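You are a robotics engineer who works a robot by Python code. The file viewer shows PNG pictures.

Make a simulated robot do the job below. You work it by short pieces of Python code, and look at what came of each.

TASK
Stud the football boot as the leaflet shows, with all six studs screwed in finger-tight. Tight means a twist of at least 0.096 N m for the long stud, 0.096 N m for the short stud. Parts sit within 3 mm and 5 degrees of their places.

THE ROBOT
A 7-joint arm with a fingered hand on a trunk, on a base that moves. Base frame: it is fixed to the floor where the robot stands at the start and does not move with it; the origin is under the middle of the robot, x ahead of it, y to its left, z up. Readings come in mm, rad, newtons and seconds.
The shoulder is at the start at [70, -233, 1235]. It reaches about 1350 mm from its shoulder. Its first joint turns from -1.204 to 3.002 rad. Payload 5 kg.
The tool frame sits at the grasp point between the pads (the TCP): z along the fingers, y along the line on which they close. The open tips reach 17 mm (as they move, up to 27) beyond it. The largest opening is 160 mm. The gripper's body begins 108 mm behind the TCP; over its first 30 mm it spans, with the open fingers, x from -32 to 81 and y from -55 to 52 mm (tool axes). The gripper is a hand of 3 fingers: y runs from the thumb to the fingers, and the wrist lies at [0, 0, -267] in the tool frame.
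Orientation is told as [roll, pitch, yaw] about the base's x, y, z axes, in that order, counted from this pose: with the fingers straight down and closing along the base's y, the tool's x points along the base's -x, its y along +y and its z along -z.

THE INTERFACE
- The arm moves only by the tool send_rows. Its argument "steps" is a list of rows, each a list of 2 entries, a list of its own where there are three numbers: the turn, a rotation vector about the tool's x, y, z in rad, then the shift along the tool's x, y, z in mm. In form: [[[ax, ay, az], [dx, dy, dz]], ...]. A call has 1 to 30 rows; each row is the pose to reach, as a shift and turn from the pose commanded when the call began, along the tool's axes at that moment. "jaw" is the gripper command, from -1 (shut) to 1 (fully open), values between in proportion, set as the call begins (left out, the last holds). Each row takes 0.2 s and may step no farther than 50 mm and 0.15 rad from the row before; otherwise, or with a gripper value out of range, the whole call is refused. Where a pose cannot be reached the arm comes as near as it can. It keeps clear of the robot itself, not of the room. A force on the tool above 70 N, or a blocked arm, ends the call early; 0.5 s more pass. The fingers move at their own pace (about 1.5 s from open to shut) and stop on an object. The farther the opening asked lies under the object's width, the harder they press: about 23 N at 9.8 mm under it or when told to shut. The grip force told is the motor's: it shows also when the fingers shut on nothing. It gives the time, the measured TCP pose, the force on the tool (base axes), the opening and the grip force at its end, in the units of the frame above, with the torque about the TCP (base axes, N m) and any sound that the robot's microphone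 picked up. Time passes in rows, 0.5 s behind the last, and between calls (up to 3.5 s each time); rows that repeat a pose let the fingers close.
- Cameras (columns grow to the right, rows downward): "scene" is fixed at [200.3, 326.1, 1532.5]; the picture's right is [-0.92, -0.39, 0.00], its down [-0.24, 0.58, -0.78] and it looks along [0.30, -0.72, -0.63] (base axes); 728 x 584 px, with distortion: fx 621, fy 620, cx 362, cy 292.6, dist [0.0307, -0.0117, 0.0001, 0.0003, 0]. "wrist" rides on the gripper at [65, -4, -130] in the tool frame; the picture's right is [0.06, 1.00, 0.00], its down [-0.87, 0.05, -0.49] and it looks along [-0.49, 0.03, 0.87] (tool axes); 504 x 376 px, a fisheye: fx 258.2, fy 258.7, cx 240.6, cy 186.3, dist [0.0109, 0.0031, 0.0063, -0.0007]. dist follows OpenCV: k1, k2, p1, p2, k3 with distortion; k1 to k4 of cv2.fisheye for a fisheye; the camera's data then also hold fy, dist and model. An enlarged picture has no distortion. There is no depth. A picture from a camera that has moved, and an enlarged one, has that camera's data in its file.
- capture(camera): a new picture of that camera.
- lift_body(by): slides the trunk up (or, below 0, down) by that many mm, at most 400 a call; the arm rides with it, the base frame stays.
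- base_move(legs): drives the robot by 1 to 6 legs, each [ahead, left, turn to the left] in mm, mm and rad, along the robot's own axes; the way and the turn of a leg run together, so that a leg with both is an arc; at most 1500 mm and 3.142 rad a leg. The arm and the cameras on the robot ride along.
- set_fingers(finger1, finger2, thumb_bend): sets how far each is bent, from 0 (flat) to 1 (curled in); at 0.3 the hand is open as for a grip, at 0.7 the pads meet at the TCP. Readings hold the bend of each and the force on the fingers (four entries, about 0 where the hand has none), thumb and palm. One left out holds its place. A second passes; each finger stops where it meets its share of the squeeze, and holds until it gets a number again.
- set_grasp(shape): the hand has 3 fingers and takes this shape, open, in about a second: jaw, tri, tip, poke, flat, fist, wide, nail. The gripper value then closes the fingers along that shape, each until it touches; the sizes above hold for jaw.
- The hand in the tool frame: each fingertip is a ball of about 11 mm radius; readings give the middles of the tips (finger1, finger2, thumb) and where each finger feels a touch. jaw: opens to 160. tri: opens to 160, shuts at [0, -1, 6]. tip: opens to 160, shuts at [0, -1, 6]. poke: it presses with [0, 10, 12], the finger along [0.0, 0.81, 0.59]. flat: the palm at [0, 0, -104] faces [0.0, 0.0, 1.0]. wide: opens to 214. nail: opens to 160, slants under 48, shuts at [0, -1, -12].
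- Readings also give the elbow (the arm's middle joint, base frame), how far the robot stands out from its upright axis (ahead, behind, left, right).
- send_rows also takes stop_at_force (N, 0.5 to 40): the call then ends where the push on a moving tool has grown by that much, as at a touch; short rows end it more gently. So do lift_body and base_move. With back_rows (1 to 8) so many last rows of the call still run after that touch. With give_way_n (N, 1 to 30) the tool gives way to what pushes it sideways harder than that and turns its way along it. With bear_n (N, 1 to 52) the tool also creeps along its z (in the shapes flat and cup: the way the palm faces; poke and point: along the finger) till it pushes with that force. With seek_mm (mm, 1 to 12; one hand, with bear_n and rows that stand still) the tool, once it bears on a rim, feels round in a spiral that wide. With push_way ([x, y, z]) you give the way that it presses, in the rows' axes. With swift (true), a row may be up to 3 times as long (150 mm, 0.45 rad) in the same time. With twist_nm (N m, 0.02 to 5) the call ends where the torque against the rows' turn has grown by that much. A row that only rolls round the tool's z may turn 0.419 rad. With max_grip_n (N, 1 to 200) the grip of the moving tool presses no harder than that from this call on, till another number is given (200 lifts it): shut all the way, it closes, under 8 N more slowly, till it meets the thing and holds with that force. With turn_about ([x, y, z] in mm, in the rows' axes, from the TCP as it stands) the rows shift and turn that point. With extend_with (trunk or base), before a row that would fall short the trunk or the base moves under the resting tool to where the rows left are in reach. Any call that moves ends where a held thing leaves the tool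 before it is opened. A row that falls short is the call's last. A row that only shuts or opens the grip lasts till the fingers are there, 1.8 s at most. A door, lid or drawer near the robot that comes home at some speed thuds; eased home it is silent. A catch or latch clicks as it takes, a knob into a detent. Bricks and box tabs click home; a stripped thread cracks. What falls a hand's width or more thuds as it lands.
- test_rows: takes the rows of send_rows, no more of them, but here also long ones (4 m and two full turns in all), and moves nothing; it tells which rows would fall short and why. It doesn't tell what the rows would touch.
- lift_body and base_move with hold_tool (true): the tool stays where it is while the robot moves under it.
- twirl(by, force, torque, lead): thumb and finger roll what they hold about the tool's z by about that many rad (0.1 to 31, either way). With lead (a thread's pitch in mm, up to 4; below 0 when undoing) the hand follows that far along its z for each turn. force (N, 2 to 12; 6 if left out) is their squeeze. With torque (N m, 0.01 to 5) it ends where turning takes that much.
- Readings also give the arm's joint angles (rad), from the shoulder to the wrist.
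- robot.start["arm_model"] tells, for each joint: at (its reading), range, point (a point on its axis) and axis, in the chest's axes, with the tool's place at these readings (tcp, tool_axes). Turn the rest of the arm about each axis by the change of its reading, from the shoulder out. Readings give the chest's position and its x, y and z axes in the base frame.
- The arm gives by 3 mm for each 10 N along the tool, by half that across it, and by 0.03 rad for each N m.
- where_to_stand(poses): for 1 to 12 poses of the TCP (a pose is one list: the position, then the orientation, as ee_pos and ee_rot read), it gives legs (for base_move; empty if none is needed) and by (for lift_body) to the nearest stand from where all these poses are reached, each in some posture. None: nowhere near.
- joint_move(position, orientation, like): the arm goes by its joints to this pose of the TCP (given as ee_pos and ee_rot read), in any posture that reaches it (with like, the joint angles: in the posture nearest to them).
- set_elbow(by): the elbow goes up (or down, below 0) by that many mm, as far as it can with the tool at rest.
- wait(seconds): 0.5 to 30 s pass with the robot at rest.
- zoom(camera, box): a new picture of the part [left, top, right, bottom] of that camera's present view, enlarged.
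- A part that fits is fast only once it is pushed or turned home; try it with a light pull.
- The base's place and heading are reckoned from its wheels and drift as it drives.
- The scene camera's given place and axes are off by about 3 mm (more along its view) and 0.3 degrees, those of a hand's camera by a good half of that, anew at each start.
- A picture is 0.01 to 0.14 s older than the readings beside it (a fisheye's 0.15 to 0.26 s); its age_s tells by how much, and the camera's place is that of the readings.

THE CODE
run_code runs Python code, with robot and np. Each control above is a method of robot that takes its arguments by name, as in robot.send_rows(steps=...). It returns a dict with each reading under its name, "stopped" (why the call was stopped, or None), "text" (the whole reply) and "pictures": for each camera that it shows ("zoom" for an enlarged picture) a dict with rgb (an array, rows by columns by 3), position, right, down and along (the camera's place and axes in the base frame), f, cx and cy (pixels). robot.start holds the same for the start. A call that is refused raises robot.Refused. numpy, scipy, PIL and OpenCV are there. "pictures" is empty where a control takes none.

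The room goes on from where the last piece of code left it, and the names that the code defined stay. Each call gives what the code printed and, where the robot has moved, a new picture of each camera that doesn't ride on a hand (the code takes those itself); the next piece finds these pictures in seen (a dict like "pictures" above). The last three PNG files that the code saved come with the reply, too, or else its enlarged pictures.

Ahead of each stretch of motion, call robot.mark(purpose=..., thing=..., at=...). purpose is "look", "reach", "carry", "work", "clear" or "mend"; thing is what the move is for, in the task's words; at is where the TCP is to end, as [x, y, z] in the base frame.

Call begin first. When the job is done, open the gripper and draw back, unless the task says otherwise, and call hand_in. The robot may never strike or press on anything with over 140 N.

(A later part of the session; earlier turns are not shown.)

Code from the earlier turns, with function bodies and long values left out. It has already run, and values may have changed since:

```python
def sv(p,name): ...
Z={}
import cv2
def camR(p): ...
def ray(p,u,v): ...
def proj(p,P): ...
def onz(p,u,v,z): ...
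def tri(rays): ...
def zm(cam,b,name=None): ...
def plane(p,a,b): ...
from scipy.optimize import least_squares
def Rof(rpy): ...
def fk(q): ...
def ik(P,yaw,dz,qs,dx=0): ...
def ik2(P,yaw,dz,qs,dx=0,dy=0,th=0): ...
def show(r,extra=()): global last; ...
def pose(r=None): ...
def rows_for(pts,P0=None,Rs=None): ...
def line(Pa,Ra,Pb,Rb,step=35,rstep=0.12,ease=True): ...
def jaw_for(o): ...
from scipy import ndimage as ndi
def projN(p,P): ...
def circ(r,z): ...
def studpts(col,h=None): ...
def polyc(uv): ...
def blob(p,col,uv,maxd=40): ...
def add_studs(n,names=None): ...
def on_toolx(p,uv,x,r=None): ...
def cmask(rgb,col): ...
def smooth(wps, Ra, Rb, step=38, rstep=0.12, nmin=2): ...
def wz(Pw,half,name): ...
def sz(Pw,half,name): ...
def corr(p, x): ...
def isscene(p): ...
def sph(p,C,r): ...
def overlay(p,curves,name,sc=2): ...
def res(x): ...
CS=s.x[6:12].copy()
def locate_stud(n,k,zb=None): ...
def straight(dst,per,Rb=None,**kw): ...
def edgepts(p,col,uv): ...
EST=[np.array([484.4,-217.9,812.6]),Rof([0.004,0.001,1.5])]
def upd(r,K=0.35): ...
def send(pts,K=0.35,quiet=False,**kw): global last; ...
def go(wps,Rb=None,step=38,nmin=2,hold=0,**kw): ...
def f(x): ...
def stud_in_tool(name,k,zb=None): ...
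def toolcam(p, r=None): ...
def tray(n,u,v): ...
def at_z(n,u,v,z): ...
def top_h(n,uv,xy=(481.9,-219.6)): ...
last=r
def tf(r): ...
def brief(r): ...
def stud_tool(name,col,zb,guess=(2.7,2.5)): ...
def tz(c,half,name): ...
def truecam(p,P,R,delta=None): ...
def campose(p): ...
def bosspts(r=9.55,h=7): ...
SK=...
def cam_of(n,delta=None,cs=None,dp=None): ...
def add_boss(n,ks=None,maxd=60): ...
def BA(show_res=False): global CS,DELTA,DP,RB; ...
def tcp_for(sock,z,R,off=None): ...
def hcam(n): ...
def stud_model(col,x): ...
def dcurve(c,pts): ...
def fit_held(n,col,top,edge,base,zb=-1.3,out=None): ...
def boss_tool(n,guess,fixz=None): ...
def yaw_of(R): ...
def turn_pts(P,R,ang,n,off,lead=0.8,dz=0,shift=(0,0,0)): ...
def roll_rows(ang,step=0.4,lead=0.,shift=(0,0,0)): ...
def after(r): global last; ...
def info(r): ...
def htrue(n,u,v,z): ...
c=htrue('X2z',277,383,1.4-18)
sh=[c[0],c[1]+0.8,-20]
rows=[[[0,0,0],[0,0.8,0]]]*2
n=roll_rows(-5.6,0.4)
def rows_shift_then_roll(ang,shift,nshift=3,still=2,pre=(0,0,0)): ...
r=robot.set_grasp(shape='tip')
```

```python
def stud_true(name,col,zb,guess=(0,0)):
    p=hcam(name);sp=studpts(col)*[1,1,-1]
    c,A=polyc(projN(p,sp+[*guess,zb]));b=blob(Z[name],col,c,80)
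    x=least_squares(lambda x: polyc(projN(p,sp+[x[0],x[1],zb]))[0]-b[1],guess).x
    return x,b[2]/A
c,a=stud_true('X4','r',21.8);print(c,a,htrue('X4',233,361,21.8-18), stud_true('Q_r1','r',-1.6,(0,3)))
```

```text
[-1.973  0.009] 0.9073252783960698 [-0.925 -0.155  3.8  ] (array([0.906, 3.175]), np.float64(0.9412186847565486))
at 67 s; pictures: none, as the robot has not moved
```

```python
def toolpt(n,uv,x,P,R):
    o,d=ray(corr(Z[n],CS),*uv);o=R.T@(o-P);d=R.T@d;return (o+d*(x-o[0])/d[0]).round(1)
PF=np.array([483.9,-218.2,813.2]);RF=Rof([0,0,1.5]);PE=np.array([484.8,-216.2,812.6])
for n,Pp,d in (('Fs',PF,dict(f2k=((394,375),-26),f2m=((457,294),-26),f2pad=((343,362),-15),tk=((208,228),-13),tpad=((287,275),0))),('Es',PE,dict(f2k=((436,395),-26),f2m=((485,302),-26),f2pad=((385,375),-15),tk=((159,210),-13),tpad=((238,260),0)))):
    print(n,{k:toolpt(n,uv,x,Pp,RF).tolist() for k,(uv,x) in d.items()})
PR=np.array([483.0,-217.3,791.4]);RR=Rof([0,0,1.27])
print('Ts',{k:toolpt('Ts',uv,x,PR+[0,0,6],RR).tolist() for k,(uv,x) in dict(f2k=((382,540),-26),f2m=((541,465),-26),f2pad=((262,390),-15),tk=((-5,135),-13),tpad=((225,215),0)).items()})
```

```text
Fs {'f2k': [-26.0, 30.4, -9.7], 'f2m': [-26.0, 46.9, -45.8], 'f2pad': [-15.0, 10.6, 8.8], 'tk': [-13.0, -24.7, -16.6], 'tpad': [0.0, -12.6, 6.8]}
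Es {'f2k': [-26.0, 42.2, -10.1], 'f2m': [-26.0, 54.9, -48.2], 'f2pad': [-15.0, 22.8, 6.0], 'tk': [-13.0, -36.3, -17.3], 'tpad': [0.0, -24.6, 7.3]}
Ts {'f2k': [-26.0, 35.2, -19.5], 'f2m': [-26.0, 58.7, -50.8], 'f2pad': [-15.0, 7.0, -12.3], 'tk': [-13.0, -35.5, -21.7], 'tpad': [0.0, -12.5, -13.6]}
at 67 s; pictures: none, as the robot has not moved
```

```python
robot.mark(purpose='work',thing='first long (red) stud',at=[359,-398,986])
rows=[[[0,0,0],[-1.1*s,-0.1*s,10.3*s]] for s in (0.05,0.15,0.3,0.5,0.75,0.95,1)]
r=robot.send_rows(steps=rows,jaw=jaw_for(22));after(r);info(r)
tz([4,0,0],45,'Y1');print(stud_true('Y1','r',11.5))
```

```text
71.2 None pos [358.8, -399.3, 985.5] Ftool [ 0.01  0.22 -0.1 ] open 22.0 grip 0.1 [0.0, 0.0, 0.0, 0.1, 0.0, 0.0] 
  tips [[15.8, 21.1, 5.7], [-15.2, 20.6, 6.4], [-0.1, -22.8, 5.3]] touch None
  rot [-0.002, 0.004, -2.733] tq [0.0, 0.0, -0.01] q [0.089, 2.325, -0.068, 2.201, -1.1, 0.606, -2.826] []
(array([-0.479,  0.502]), np.float64(0.8743398996581456))
at 71 s; pictures: scene, Y1.png
```

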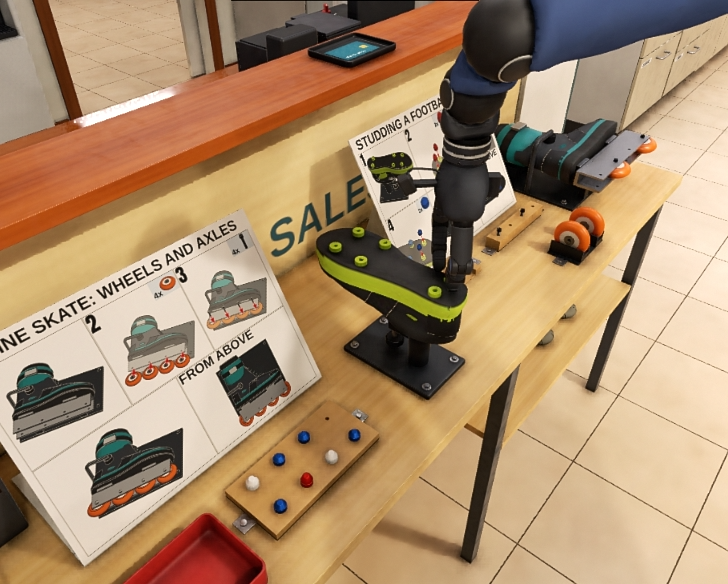

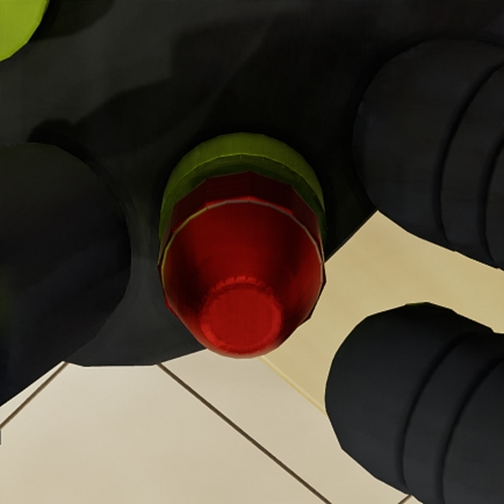

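```python
print(htrue('Y1',241,316,11.3-18))
rows=[[[0.,0.,0.],[0.,0.,0.]]]*2+roll_rows(5.5,0.4,lead=0.8)
r=robot.send_rows(steps=rows+[rows[-1]],jaw=-1,max_grip_n=10,twist_nm=0.09);after(r);info(r)
tz([4,0,0],45,'Y2');sz(np.array(SK['hR'])+[0,0,12],25,'Y2s')
```

```text
[ 1.066  0.412 -6.7  ]
76.7 None pos [358.5, -398.1, 985.8] Ftool [ 4.04 -2.28  0.42] open 3.6 grip 10.2 [7.8, 6.1, 0.0, 0.0, 9.7, 0.1] 
  tips [[14.8, 8.1, 5.8], [-15.0, 9.2, 6.2], [-0.1, -17.7, 5.0]] touch [[8.3, 4.1, 5.6], [-8.4, 5.0, 6.1], [-0.1, -9.1, 5.5]]
  rot [0.001, 0.005, -1.956] tq [0.03, 0.02, 0.03] q [0.091, 2.217, 0.021, 2.196, -1.246, 0.578, 2.658] []
at 77 s; pictures: scene, Y2.png, Y2s.png
```

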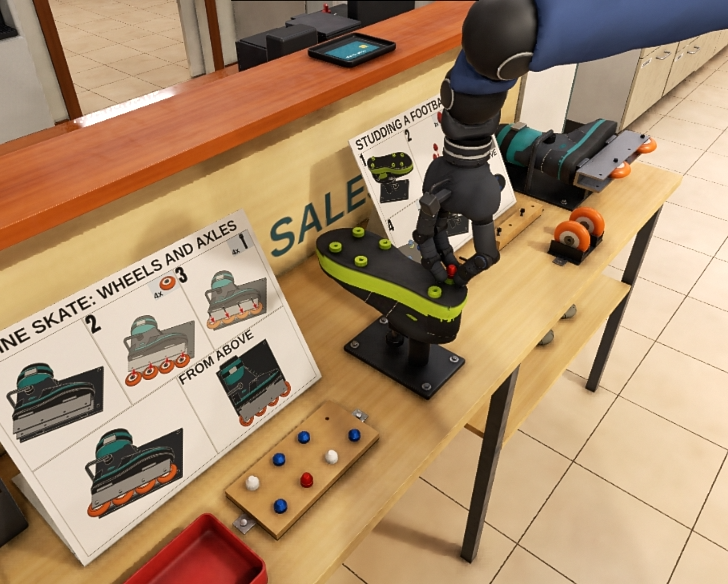

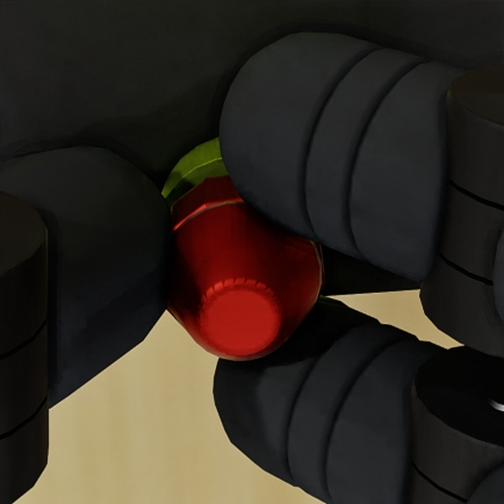

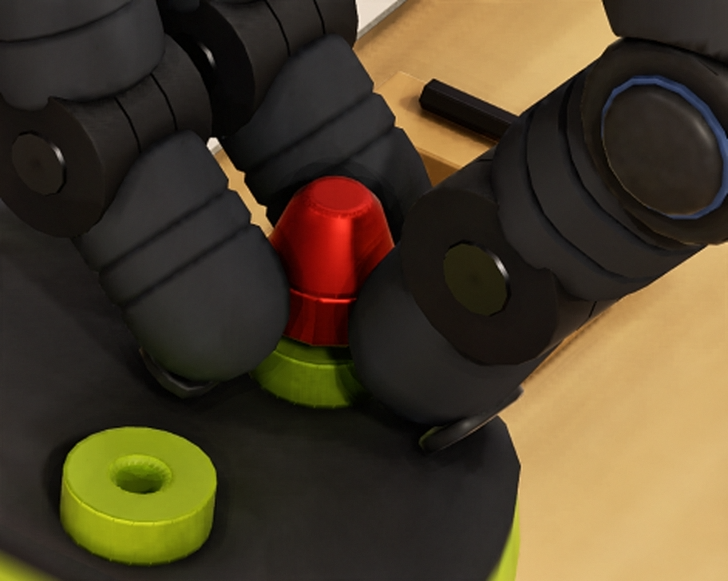

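```python
def wind_back(ang,lift=4.,op=19,shift=(0,0),dz=0.,quiet=False):
    # open, rise, roll back, and come down again (dz lower than before)
    sx,sy=shift
    rows=[[[0.,0.,0.],[0.,0.,0.]]]
    rows+=[[[0.,0.,-0.07],[sx*.6,sy*.6,-lift*0.6]],[[0.,0.,-0.21],[sx,sy,-lift]]]
    rem=ang-0.42;n=int(np.ceil(rem/0.41))
    rows+=[[[0.,0.,-0.21-rem*(i+1)/n],[sx,sy,-lift]] for i in range(n)]
    rows+=[[[0.,0.,-(ang-0.07)],[sx,sy,-lift*0.4+dz*0.6]],[[0.,0.,-ang],[sx,sy,dz]]]
    rows=[[[float(v) for v in a],[float(v) for v in b]] for a,b in rows]
    r=robot.send_rows(steps=rows,jaw=jaw_for(op));after(r)
    if not quiet: info(r)
    return r
def stroke(ang,grip=10,tw=0.09,step=0.4,lead=0.8,shift=(0,0,0),**kw):
    rows=[[[0.,0.,0.],[float(v) for v in shift]]]+[[a,[float(b[0]+shift[0]),float(b[1]+shift[1]),float(b[2]+shift[2])]] for a,b in roll_rows(ang,step,lead=lead)]
    r=robot.send_rows(steps=rows,jaw=-1,max_grip_n=grip,twist_nm=tw,**kw);after(r);info(r);return r
r=wind_back(5.2,shift=(0.9,-0.5))
tz([4,0,0],45,'Y3');print(stud_true('Y3','r',11.5))
try:
    r=stroke(5.2,lead=0.0,give_way_n=2.5)
except robot.Refused as e: print('refused',e)
tz([4,0,0],45,'Y4');sz(np.array(SK['hR'])+[0,0,12],25,'Y4s')
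```

```text
82.3 None pos [359.0, -398.9, 983.2] Ftool [-0.26  0.58 -0.5 ] open 20.2 grip 0.0 [0.0, 0.0, 0.0, 0.0, 0.7, 0.0] 
  tips [[15.4, 20.6, 5.7], [-14.6, 20.3, 5.7], [-0.7, -22.0, 5.0]] touch [None, None, [-7.2, -24.7, 18.8]]
  rot [0.003, 0.008, -3.033] tq [-0.02, 0.02, 0.0] q [0.073, 2.447, -0.166, 2.213, -0.92, 0.625, -2.496] []
(array([-0.946, -0.694]), np.float64(0.9065363773488527))
88.0 stopped in row 14: the torque grew by the amount asked; the commanded pose is now the measured one pos [359.2, -399.9, 983.5] Ftool [-3.39 -0.08 -0.11] open 5.7 grip 10.0 [5.7, 8.2, 0.0, 0.1, 7.0, 0.0] 
  tips [[15.0, 9.9, 6.1], [-15.1, 6.9, 4.7], [-0.2, -18.9, 4.7]] touch [[8.1, 4.7, 7.8], [-8.0, 2.5, 5.6], [7.0, -20.3, 17.9]]
  rot [0.003, 0.003, -1.308] tq [-0.03, 0.09, 0.06] q [0.087, 2.176, 0.058, 2.194, -1.3, 0.564, 2.004] []
at 88 s; pictures: scene, Y3.png, Y4.png, Y4s.png
```

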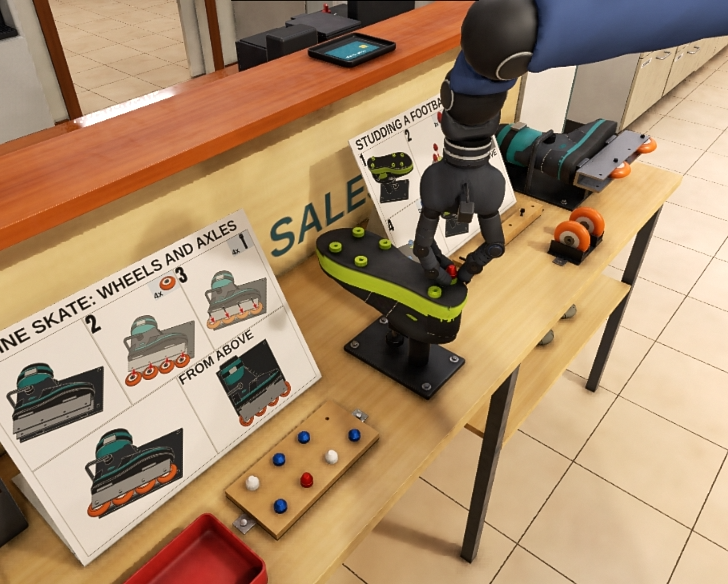

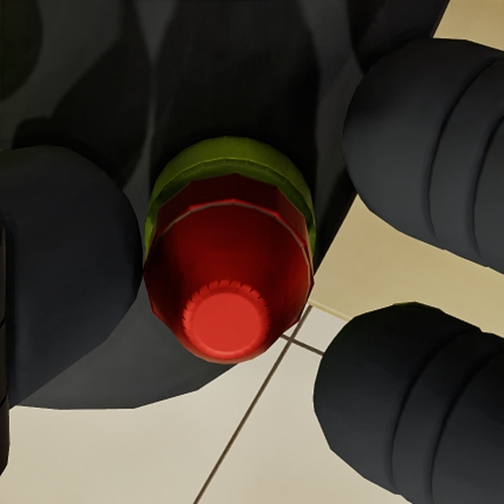

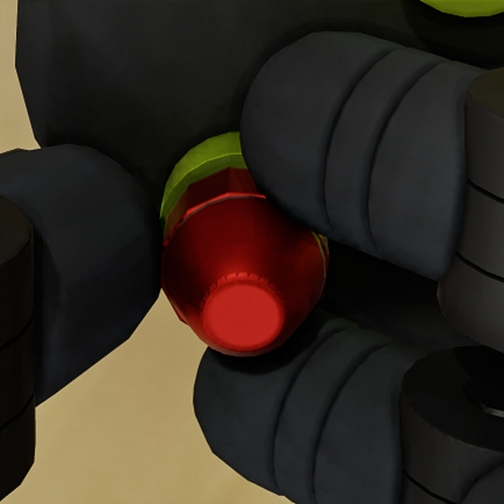

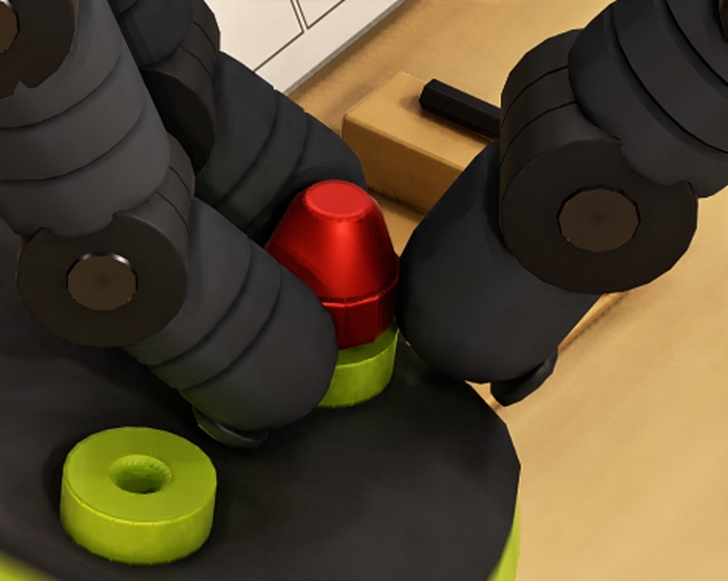

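```python
def cmask(rgb,col):
    a=cv2.GaussianBlur(np.asarray(rgb).astype(np.float32),(0,0),0.8);r,g,b=a[...,0],a[...,1],a[...,2]
    if col=='r': m=(r>1.9*g)&(r>1.7*b)&(r>14)&ndi.binary_dilation((r>3*g)&(r>2.5*b)&(r>35),iterations=14)
    elif col=='b': m=(b>0.9*r)&(b>0.9*g)&(b>np.minimum(r,g)+6)&ndi.binary_dilation((b>1.8*r)&(b>r+14),iterations=5)
    elif col=='g': m=(g>1.0*r)&(g>1.8*b)&(g>30)
    return ndi.binary_fill_holes(ndi.binary_closing(ndi.binary_opening(m),iterations=2))
print(stud_true('Y1','r',11.3),htrue('Y1',241,316,11.3-18),htrue('Y2',241,320,11.9-18),htrue('Y4',243,313,10.3-18),stud_true('Y3','r',9.5),htrue('Y3',225,322,9.5-18))
r=wind_back(4.6,lift=6,op=21,dz=-3.2)
tz([4,0,0],45,'Y5');print(stud_true('Y5','r',r['ee_pos'][2]-973.6))
```

```text
(array([-0.041,  0.431]), np.float64(0.928002835953928)) [ 1.066  0.412 -6.7  ] [ 0.323  0.453 -6.1  ] [ 1.917  0.555 -7.7  ] (array([ 0.309, -0.902]), np.float64(0.9393130192110092)) [ 1.283 -1.09  -8.5  ]
92.6 None pos [357.3, -399.6, 986.9] Ftool [ 0.94 -0.16 -0.9 ] open 21.8 grip 0.0 [0.1, 0.1, 0.0, 0.0, 0.1, 0.0] 
  tips [[15.3, 21.6, 5.7], [-15.2, 20.6, 5.6], [0.8, -23.3, 5.4]] touch None
  rot [-0.003, 0.003, -2.987] tq [0.01, 0.02, -0.02] q [0.087, 2.393, -0.124, 2.204, -1.005, 0.627, -2.564] []
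(array([ 0.844, -1.027]), np.float64(0.9544598734319478))
at 93 s; pictures: scene, Y5.png
```

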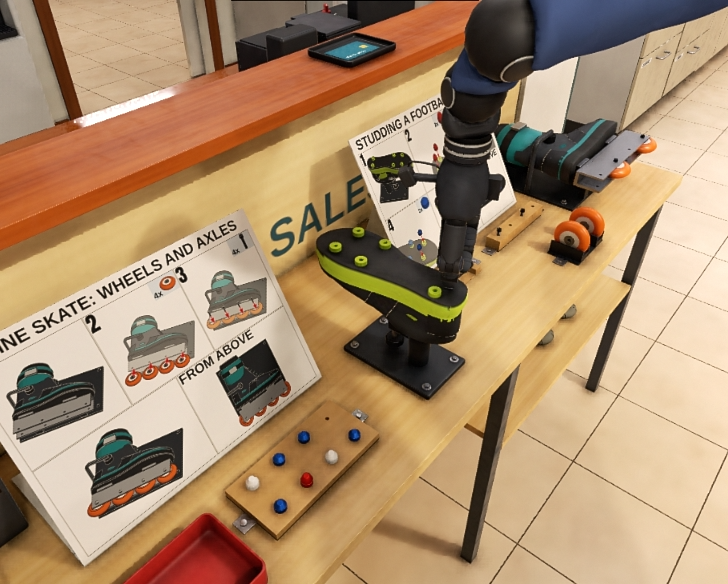

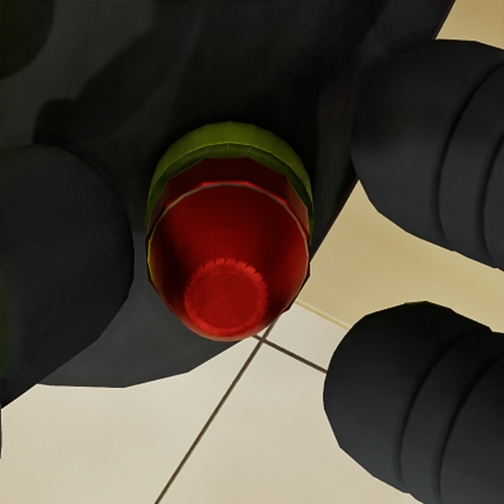

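```python
r=stroke(5.3,lead=0.0,shift=(0.8,-0.8,0),give_way_n=2.5)
sz(np.array(SK['hR'])+[0,0,12],25,'Y6s')
```

```text
97.7 None pos [358.4, -399.8, 985.0] Ftool [ 1.05 -2.03 -0.79] open 5.2 grip 10.2 [6.5, 4.7, 0.0, 0.0, 8.9, 0.0] 
  tips [[15.5, 7.6, 5.9], [-15.4, 7.7, 6.4], [-0.4, -17.9, 5.0]] touch [[8.3, 4.2, 4.8], [-8.5, 4.4, 5.8], [-0.2, -8.7, 5.3]]
  rot [0.001, 0.007, -2.005] tq [0.0, 0.01, 0.02] q [0.079, 2.124, 0.113, 2.189, -1.375, 0.553, 2.691] []
at 98 s; pictures: scene, Y6s.png
```

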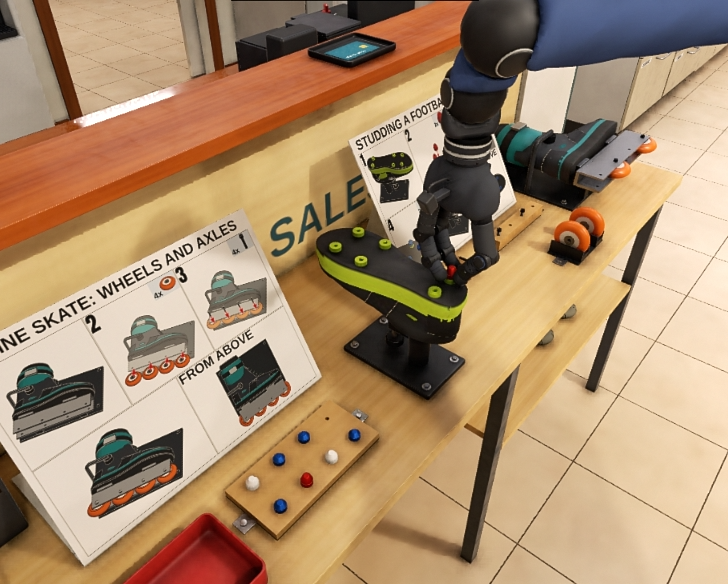

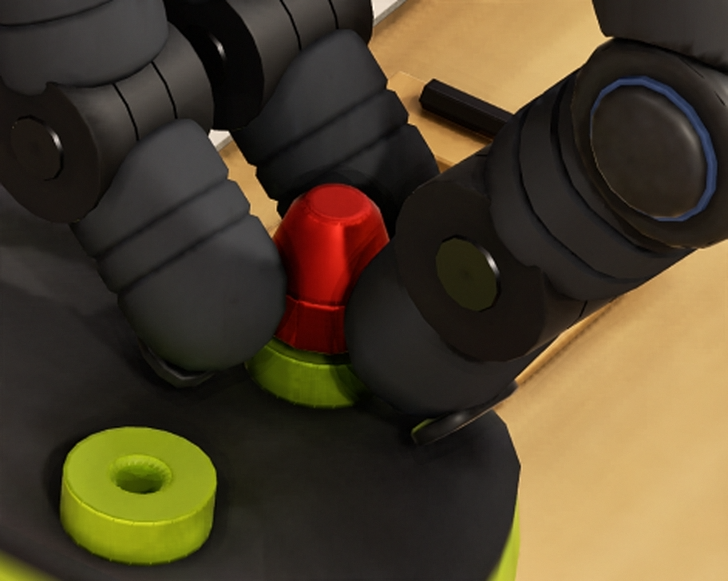

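```python
def centre(name,col,zb,x0=-0.2,gain=0.8):
    tz([4,0,0],45,name);c,a=stud_true(name,col,zb);print('stud in tool',c.round(2),round(a,2))
    d=(c-[x0,0])*gain
    if not(0.8<a<1.15) or np.linalg.norm(d)>3.5: raise RuntimeError('check')
    return (float(d[0]),float(d[1]),0.)
r=wind_back(5.3,lift=4,op=21,quiet=True);print(r['ee_pos'],r['finger forces'])
sh=centre('Y7','r',13.3)
r=stroke(5.3,lead=0.0,shift=sh,give_way_n=2.5)
sz(np.array(SK['hR'])+[0,0,12],25,'Y8s')
```

```text
[358.7, -400.3, 985.3] [0.1, 0.1, 0.0, 0.0, 0.0, 0.0]
stud in tool [ 0.76 -1.27] 0.95
107.9 None pos [357.2, -397.1, 985.2] Ftool [4.11 0.26 0.44] open 6.2 grip 9.9 [8.1, 5.0, 0.1, 0.0, 7.6, 0.0] 
  tips [[15.1, 7.2, 5.6], [-14.5, 10.1, 5.3], [-0.6, -17.5, 3.8]] touch [[7.4, 5.5, 6.0], [-7.4, 5.0, 5.6], [0.3, -7.6, 4.4]]
  rot [0.007, 0.01, -2.013] tq [0.03, 0.02, 0.02] q [0.08, 2.098, 0.134, 2.19, -1.403, 0.543, 2.698] []
at 108 s; pictures: scene, Y7.png, Y8s.png
```

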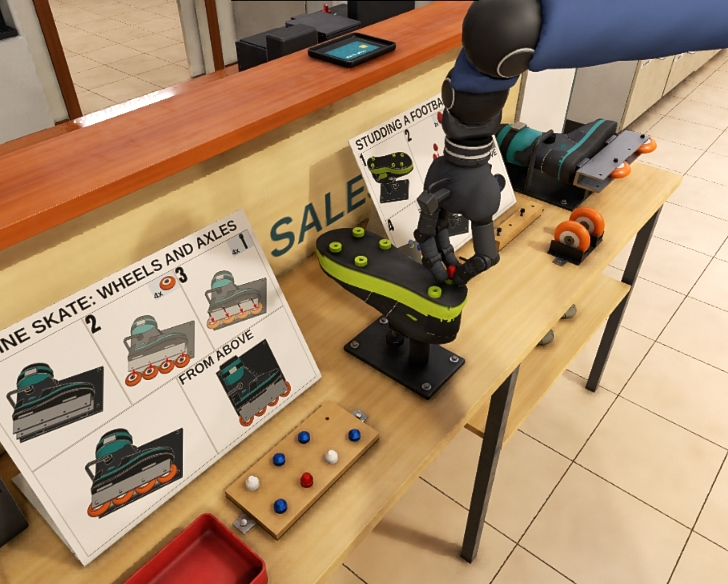

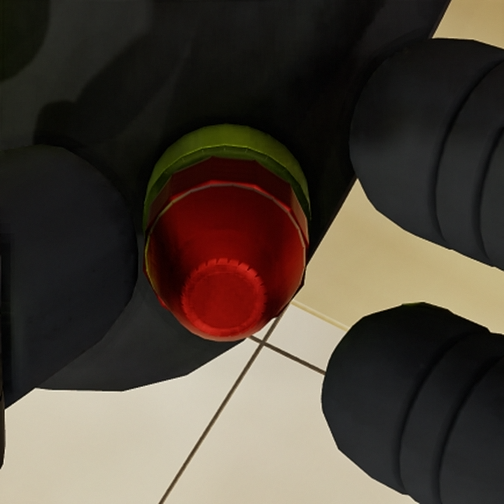

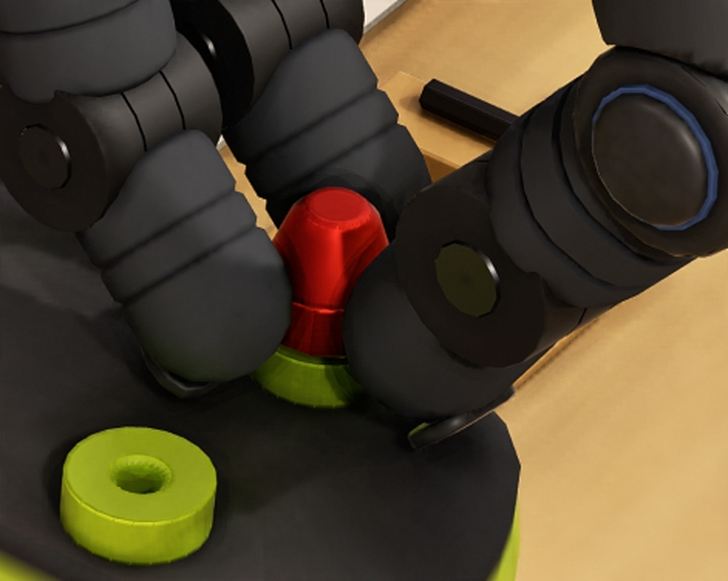

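```python
r=wind_back(5.3,lift=4,op=21,dz=-0.5,quiet=True);print(r['ee_pos'],r['finger forces'],r['joint angles'])
sh=centre('Y9','r',13.8)
r=stroke(5.2,lead=0.0,shift=sh,step=0.25,tw=0.11,give_way_n=2.5)
sz(np.array(SK['hR'])+[0,0,12],25,'Y10s');tz([4,0,0],45,'Y10')
```

```text
[359.8, -399.3, 986.5] [0.0, 0.0, 0.0, 0.0, 0.0, 0.0] [0.086, 2.395, -0.124, 2.203, -1.0, 0.628, -2.559]
stud in tool [-0.05 -0.52] 0.94
119.2 None pos [352.7, -400.6, 991.2] Ftool [ 4.66 -4.28 -3.17] open 0.3 grip 9.4 [9.4, 0.0, 0.0, 0.0, 0.1, 0.1] 
  tips [[15.8, -6.0, -0.6], [-14.0, 1.2, 4.2], [0.1, -12.3, 3.6]] touch [[8.0, -1.1, 2.7], None, None]
  rot [0.003, 0.009, -1.911] tq [0.05, 0.0, 0.06] q [0.105, 2.128, 0.098, 2.189, -1.382, 0.564, 2.587] []
at 119 s; pictures: scene, Y9.png, Y10s.png, Y10.png
```

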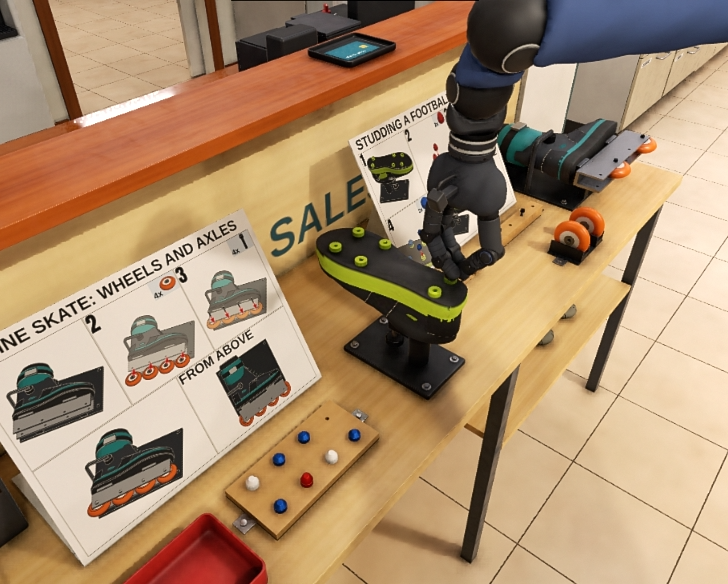

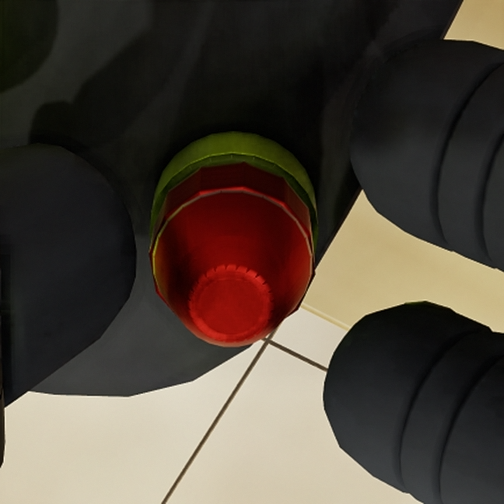

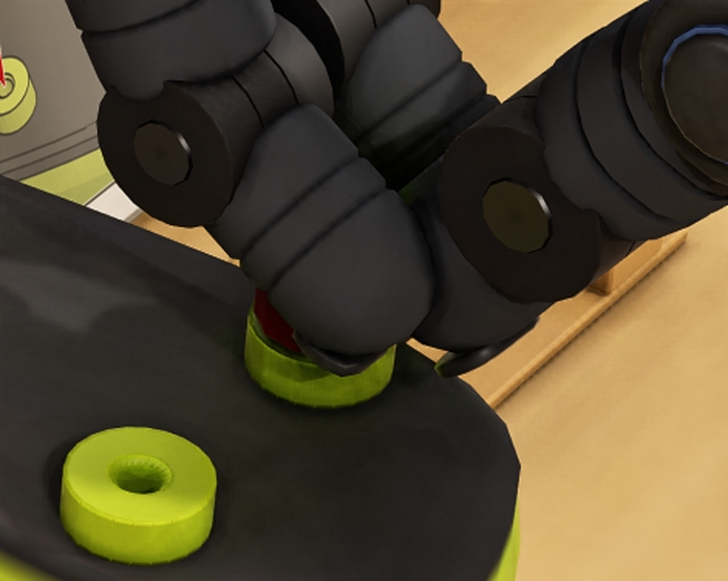

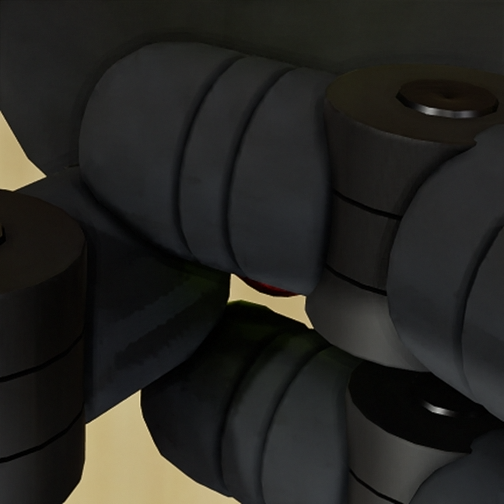

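```python
robot.mark(purpose='mend',thing='first long (red) stud',at=[359,-399,1002])
P,R=pose();d=R.T@(np.array([358.6,-399.3,1003])-P);print(d)
rows=[[[0.,0.,0.],[float(v) for v in d*np.array(s)]] for s in ([.3,.3,.3],[.7,.7,.8],[1,1,1])]
rows+=[[a,[float(v) for v in d]] for a,b in roll_rows(-3.2,0.4)]
r=robot.send_rows(steps=rows,jaw=jaw_for(22));after(r);info(r)
tz([6,0,10],45,'Y11');print(stud_true('Y11','r',r['ee_pos'][2]-972));sz(np.array(SK['hR'])+[0,0,12],25,'Y11s')
```

```text
[  3.3     5.163 -11.755]
122.5 None pos [361.0, -401.1, 1001.0] Ftool [-0.97 -0.86  1.21] open 20.7 grip 0.0 [0.0, 0.1, 0.1, 0.0, 0.0, 0.0] 
  tips [[14.9, 20.5, 6.4], [-14.9, 20.3, 6.6], [0.4, -22.9, 5.2]] touch None
  rot [-0.006, -0.003, 1.297] tq [0.02, -0.01, 0.0] q [0.103, 2.346, -0.07, 2.187, -1.103, 0.635, -0.59] []
(array([-0.861,  1.378]), np.float64(0.9574499558244993))
at 122 s; pictures: scene, Y11.png, Y11s.png
```

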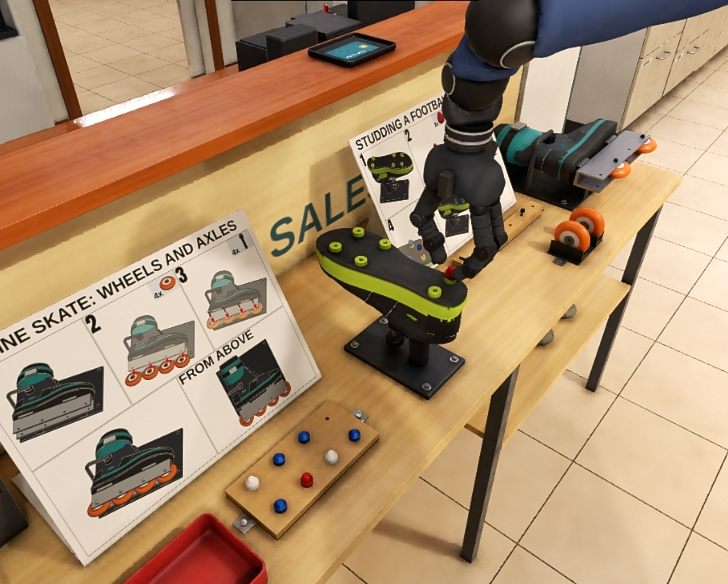

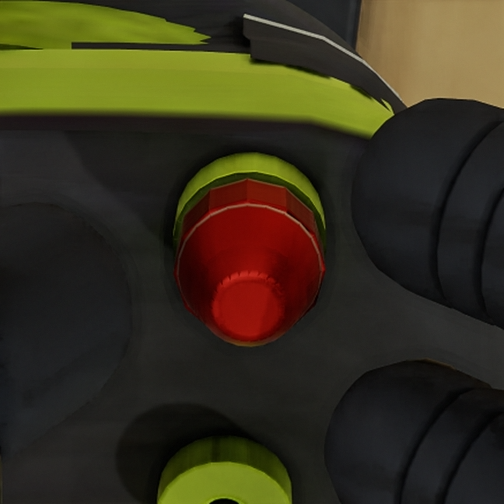

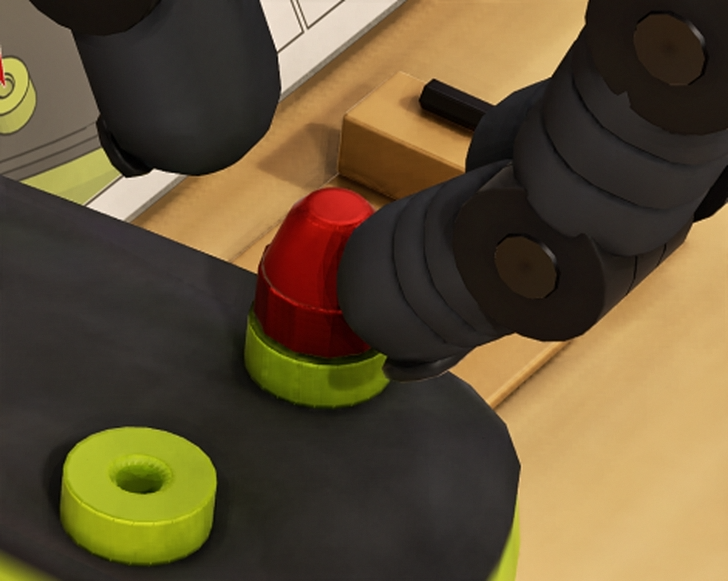

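```python
robot.mark(purpose='work',thing='first long (red) stud',at=[359,-399,985])
sx,sy=-0.6,1.0
rows=[[[0.,0.,0.],[sx,sy,float(z)]] for z in [4,8,12,14,15.2,16.2,17.2,18.2,19.2,20.2]]
r=robot.send_rows(steps=rows+[[[0.,0.,0.],[sx,sy,19.2]]],stop_at_force=1.8,back_rows=1);after(r);info(r)
tz([4,0,0],45,'Y12');print(stud_true('Y12','r',12.6))
```

```text
125.1 stopped in row 11: the force on the tool changed by as much as was asked; the commanded pose now lies on the row's line, as far along as the tool got pos [359.7, -400.8, 984.2] Ftool [-0.25 -0.14  0.  ] open 21.1 grip 0.1 [0.1, 0.1, 0.0, 0.0, 0.1, 0.1] 
  tips [[14.9, 20.5, 6.4], [-14.9, 20.3, 6.6], [0.4, -22.9, 5.2]] touch None
  rot [-0.006, -0.003, 1.296] tq [-0.01, -0.02, 0.0] q [0.091, 2.327, -0.075, 2.203, -1.093, 0.6, -0.572] []
(array([-1.231,  1.074]), np.float64(0.9725589661176993))
at 125 s; pictures: scene, Y12.png
```

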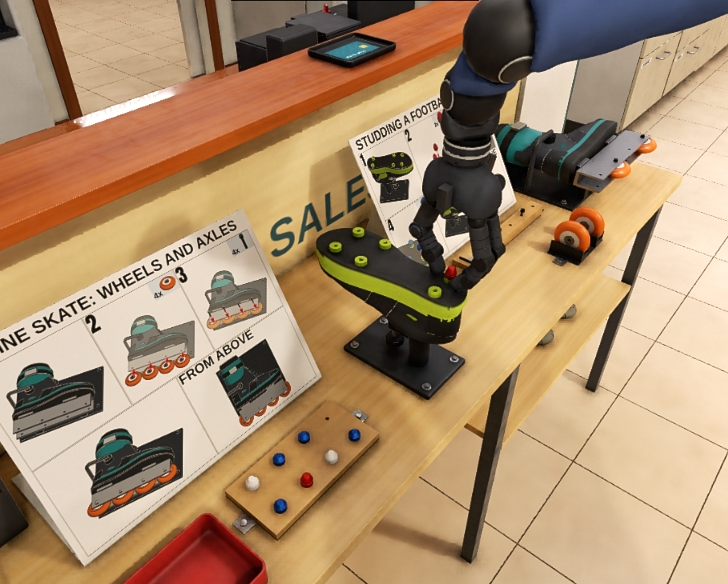

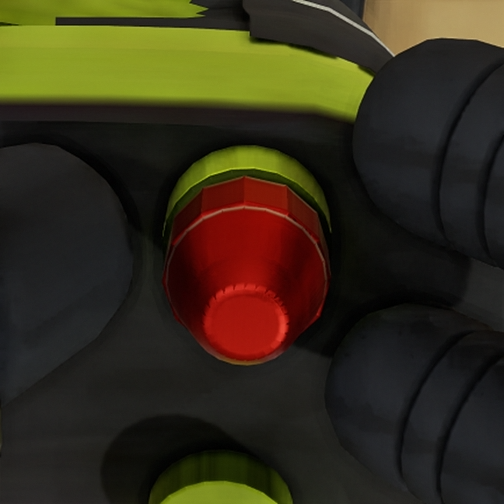

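```python
sh=[-0.6,0.6,0.]
rows=[[[0.,0.,0.],sh]]*2+[[[0.,0.,0.06*(i+1)],sh] for i in range(16)]
r=robot.send_rows(steps=rows,jaw=-1,max_grip_n=24,twist_nm=0.12);after(r);info(r)
tz([4,0,0],45,'Y13');sz(np.array(SK['hR'])+[0,0,12],25,'Y13s')
```

```text
127.2 stopped in row 9: the torque grew by the amount asked; the commanded pose is now the measured one pos [360.1, -400.9, 983.4] Ftool [-2.72 -0.79 -0.28] open 4.4 grip 22.9 [14.2, 13.6, 0.0, 0.1, 22.9, 0.0] 
  tips [[15.4, 8.4, 4.8], [-14.7, 8.2, 5.8], [0.7, -15.3, 3.9]] touch [[9.3, 4.9, 9.7], [-7.7, 5.3, 6.1], [1.2, -7.2, 6.0]]
  rot [-0.003, -0.007, 1.017] tq [0.01, 0.0, 0.04] q [0.089, 2.307, -0.061, 2.199, -1.115, 0.597, -0.298] []
at 127 s; pictures: scene, Y13.png, Y13s.png
```

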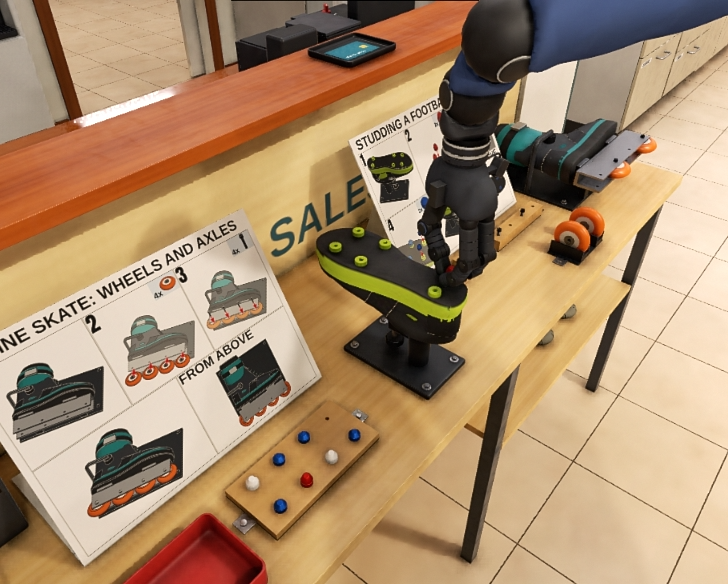

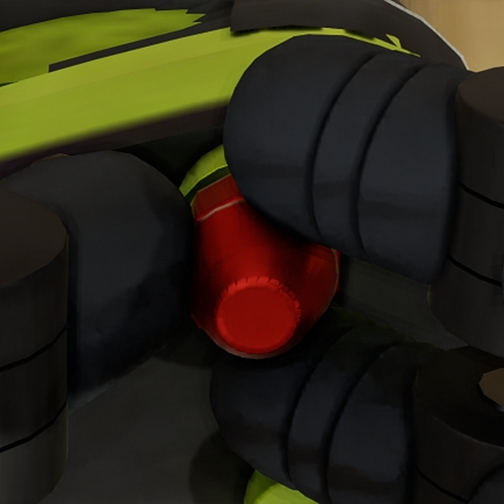

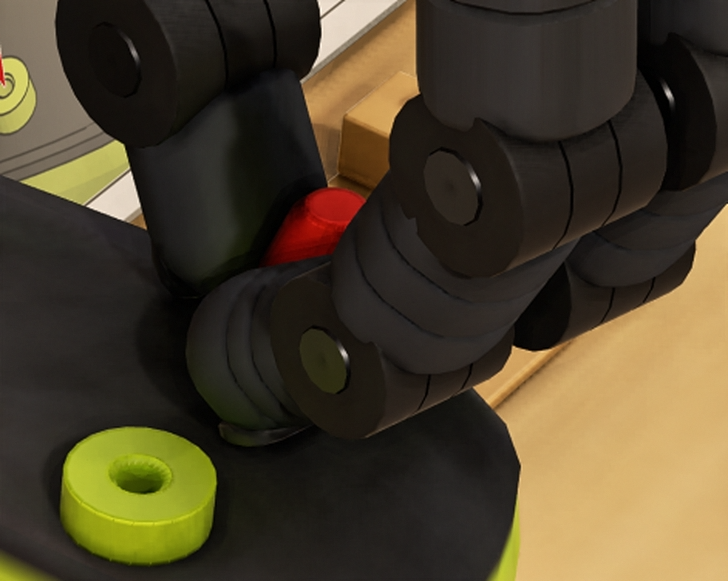

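```python
sh=[-0.5,0.,-0.7]
rows=[[[0.,0.,0.04*(i+1)],sh] for i in range(11)]
r=robot.send_rows(steps=rows+[rows[-1]],twist_nm=0.14);after(r);info(r)
tz([4,0,0],45,'Y14');overlay(Z['Y14'],[],'o.png');overlay(Z['Y13'],[],'o2.png')
```

```text
128.1 stopped in row 3: the torque grew by the amount asked; the commanded pose is now the measured one pos [360.3, -401.0, 983.4] Ftool [ 0.16 -2.78  0.09] open 4.3 grip 23.0 [16.8, 13.7, 0.1, 0.1, 24.4, 0.0] 
  tips [[15.4, 8.4, 4.8], [-14.7, 8.2, 5.8], [0.7, -15.3, 3.9]] touch [[9.3, 4.7, 13.6], [-8.7, 5.3, 6.2], [0.8, -7.8, 7.4]]
  rot [0.002, -0.001, 0.971] tq [-0.09, 0.06, 0.07] q [0.08, 2.309, -0.052, 2.196, -1.122, 0.6, -0.257] []
at 128 s; pictures: scene, Y14.png, o.png, o2.png
```

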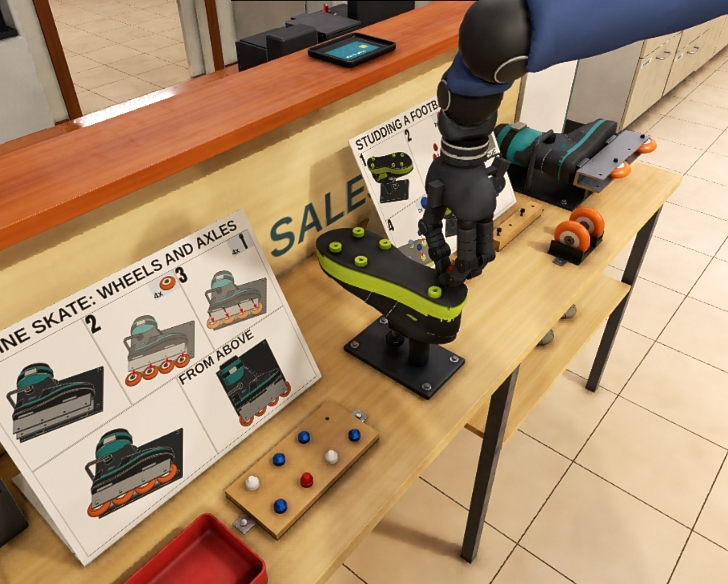

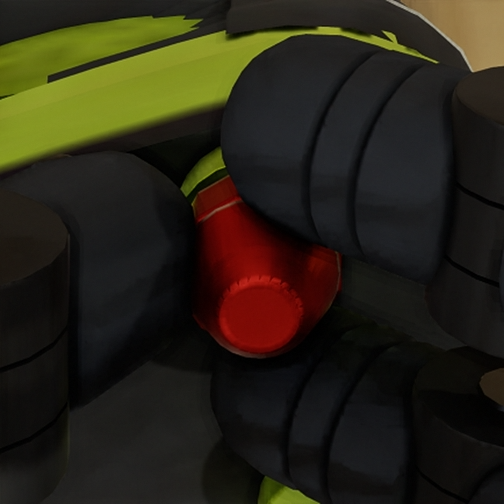

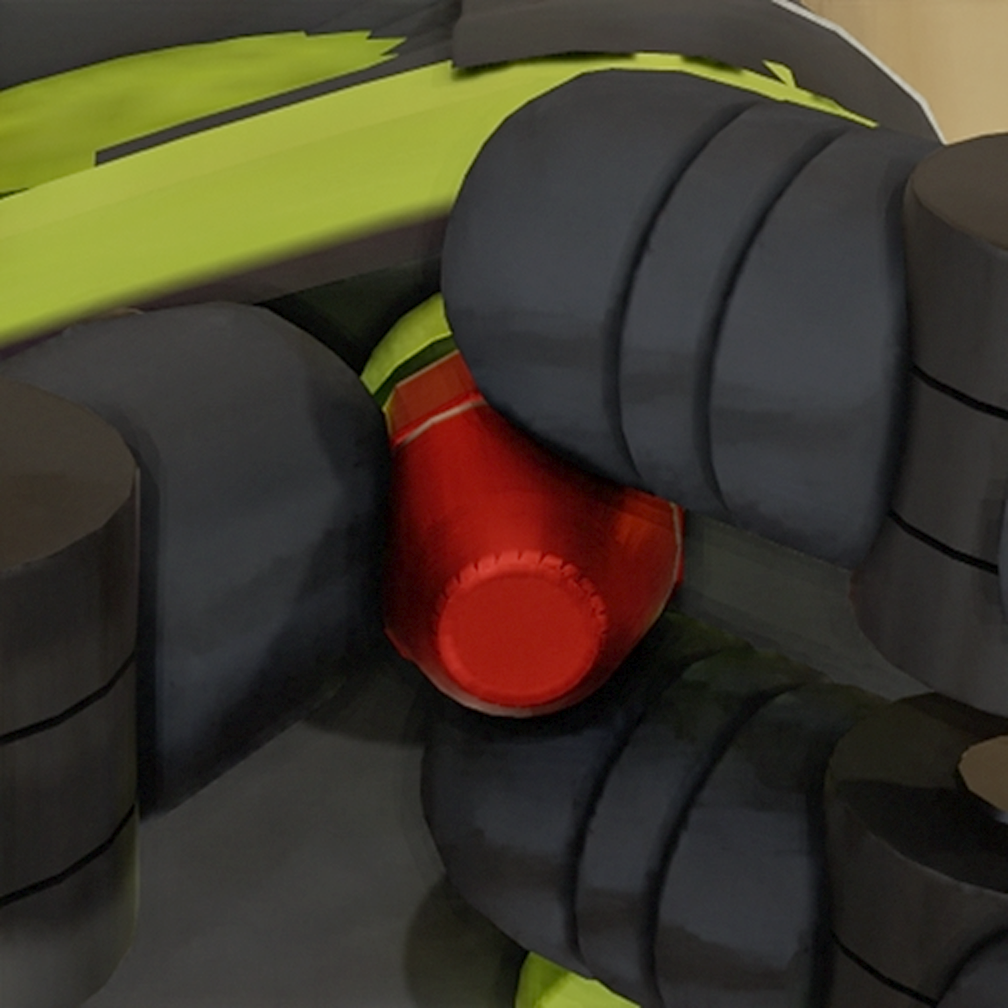

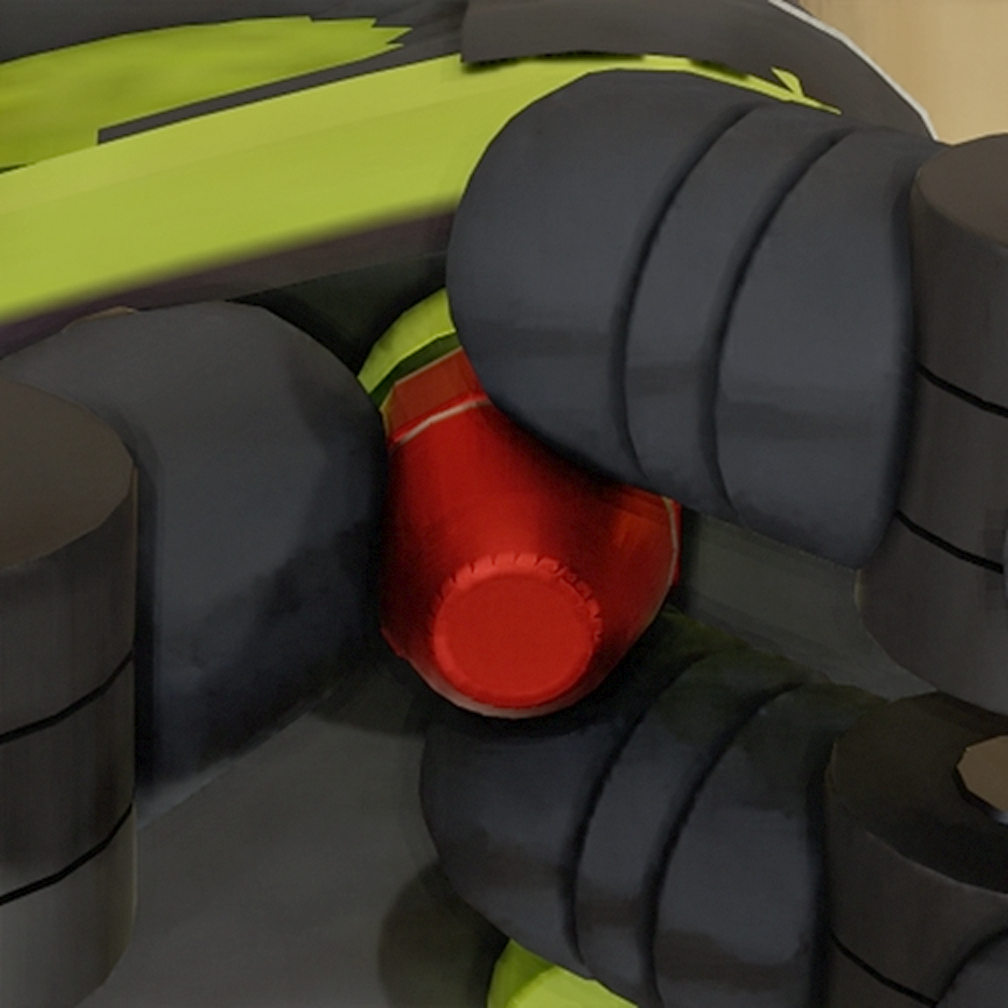

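```python
rows=[[[0.,0.,0.],[0.,0.,0.]],[[0.,0.,-0.1],[0.,0.,-3.]],[[0.,0.,-0.2],[0.,0.,-6.2]]]
r=robot.send_rows(steps=rows,jaw=jaw_for(19));after(r);info(r)
tz([4,0,0],45,'Y15');c,a=stud_true('Y15','r',18);print(c,a)
sz(np.array(SK['hR'])+[0,0,12],25,'Y15s')
```

```text
129.8 None pos [360.9, -400.1, 989.5] Ftool [-0.35 -0.07 -0.2 ] open 19.3 grip 0.1 [0.0, 0.0, 0.1, 0.0, 0.0, 0.0] 
  tips [[15.2, 19.9, 6.0], [-15.1, 20.2, 5.7], [0.4, -20.9, 4.1]] touch None
  rot [0.001, 0.004, 1.175] tq [-0.02, 0.03, 0.02] q [0.084, 2.327, -0.059, 2.194, -1.11, 0.611, -0.459] []
[-0.798  2.349] 0.9571552274607771
at 130 s; pictures: scene, Y15.png, Y15s.png
```

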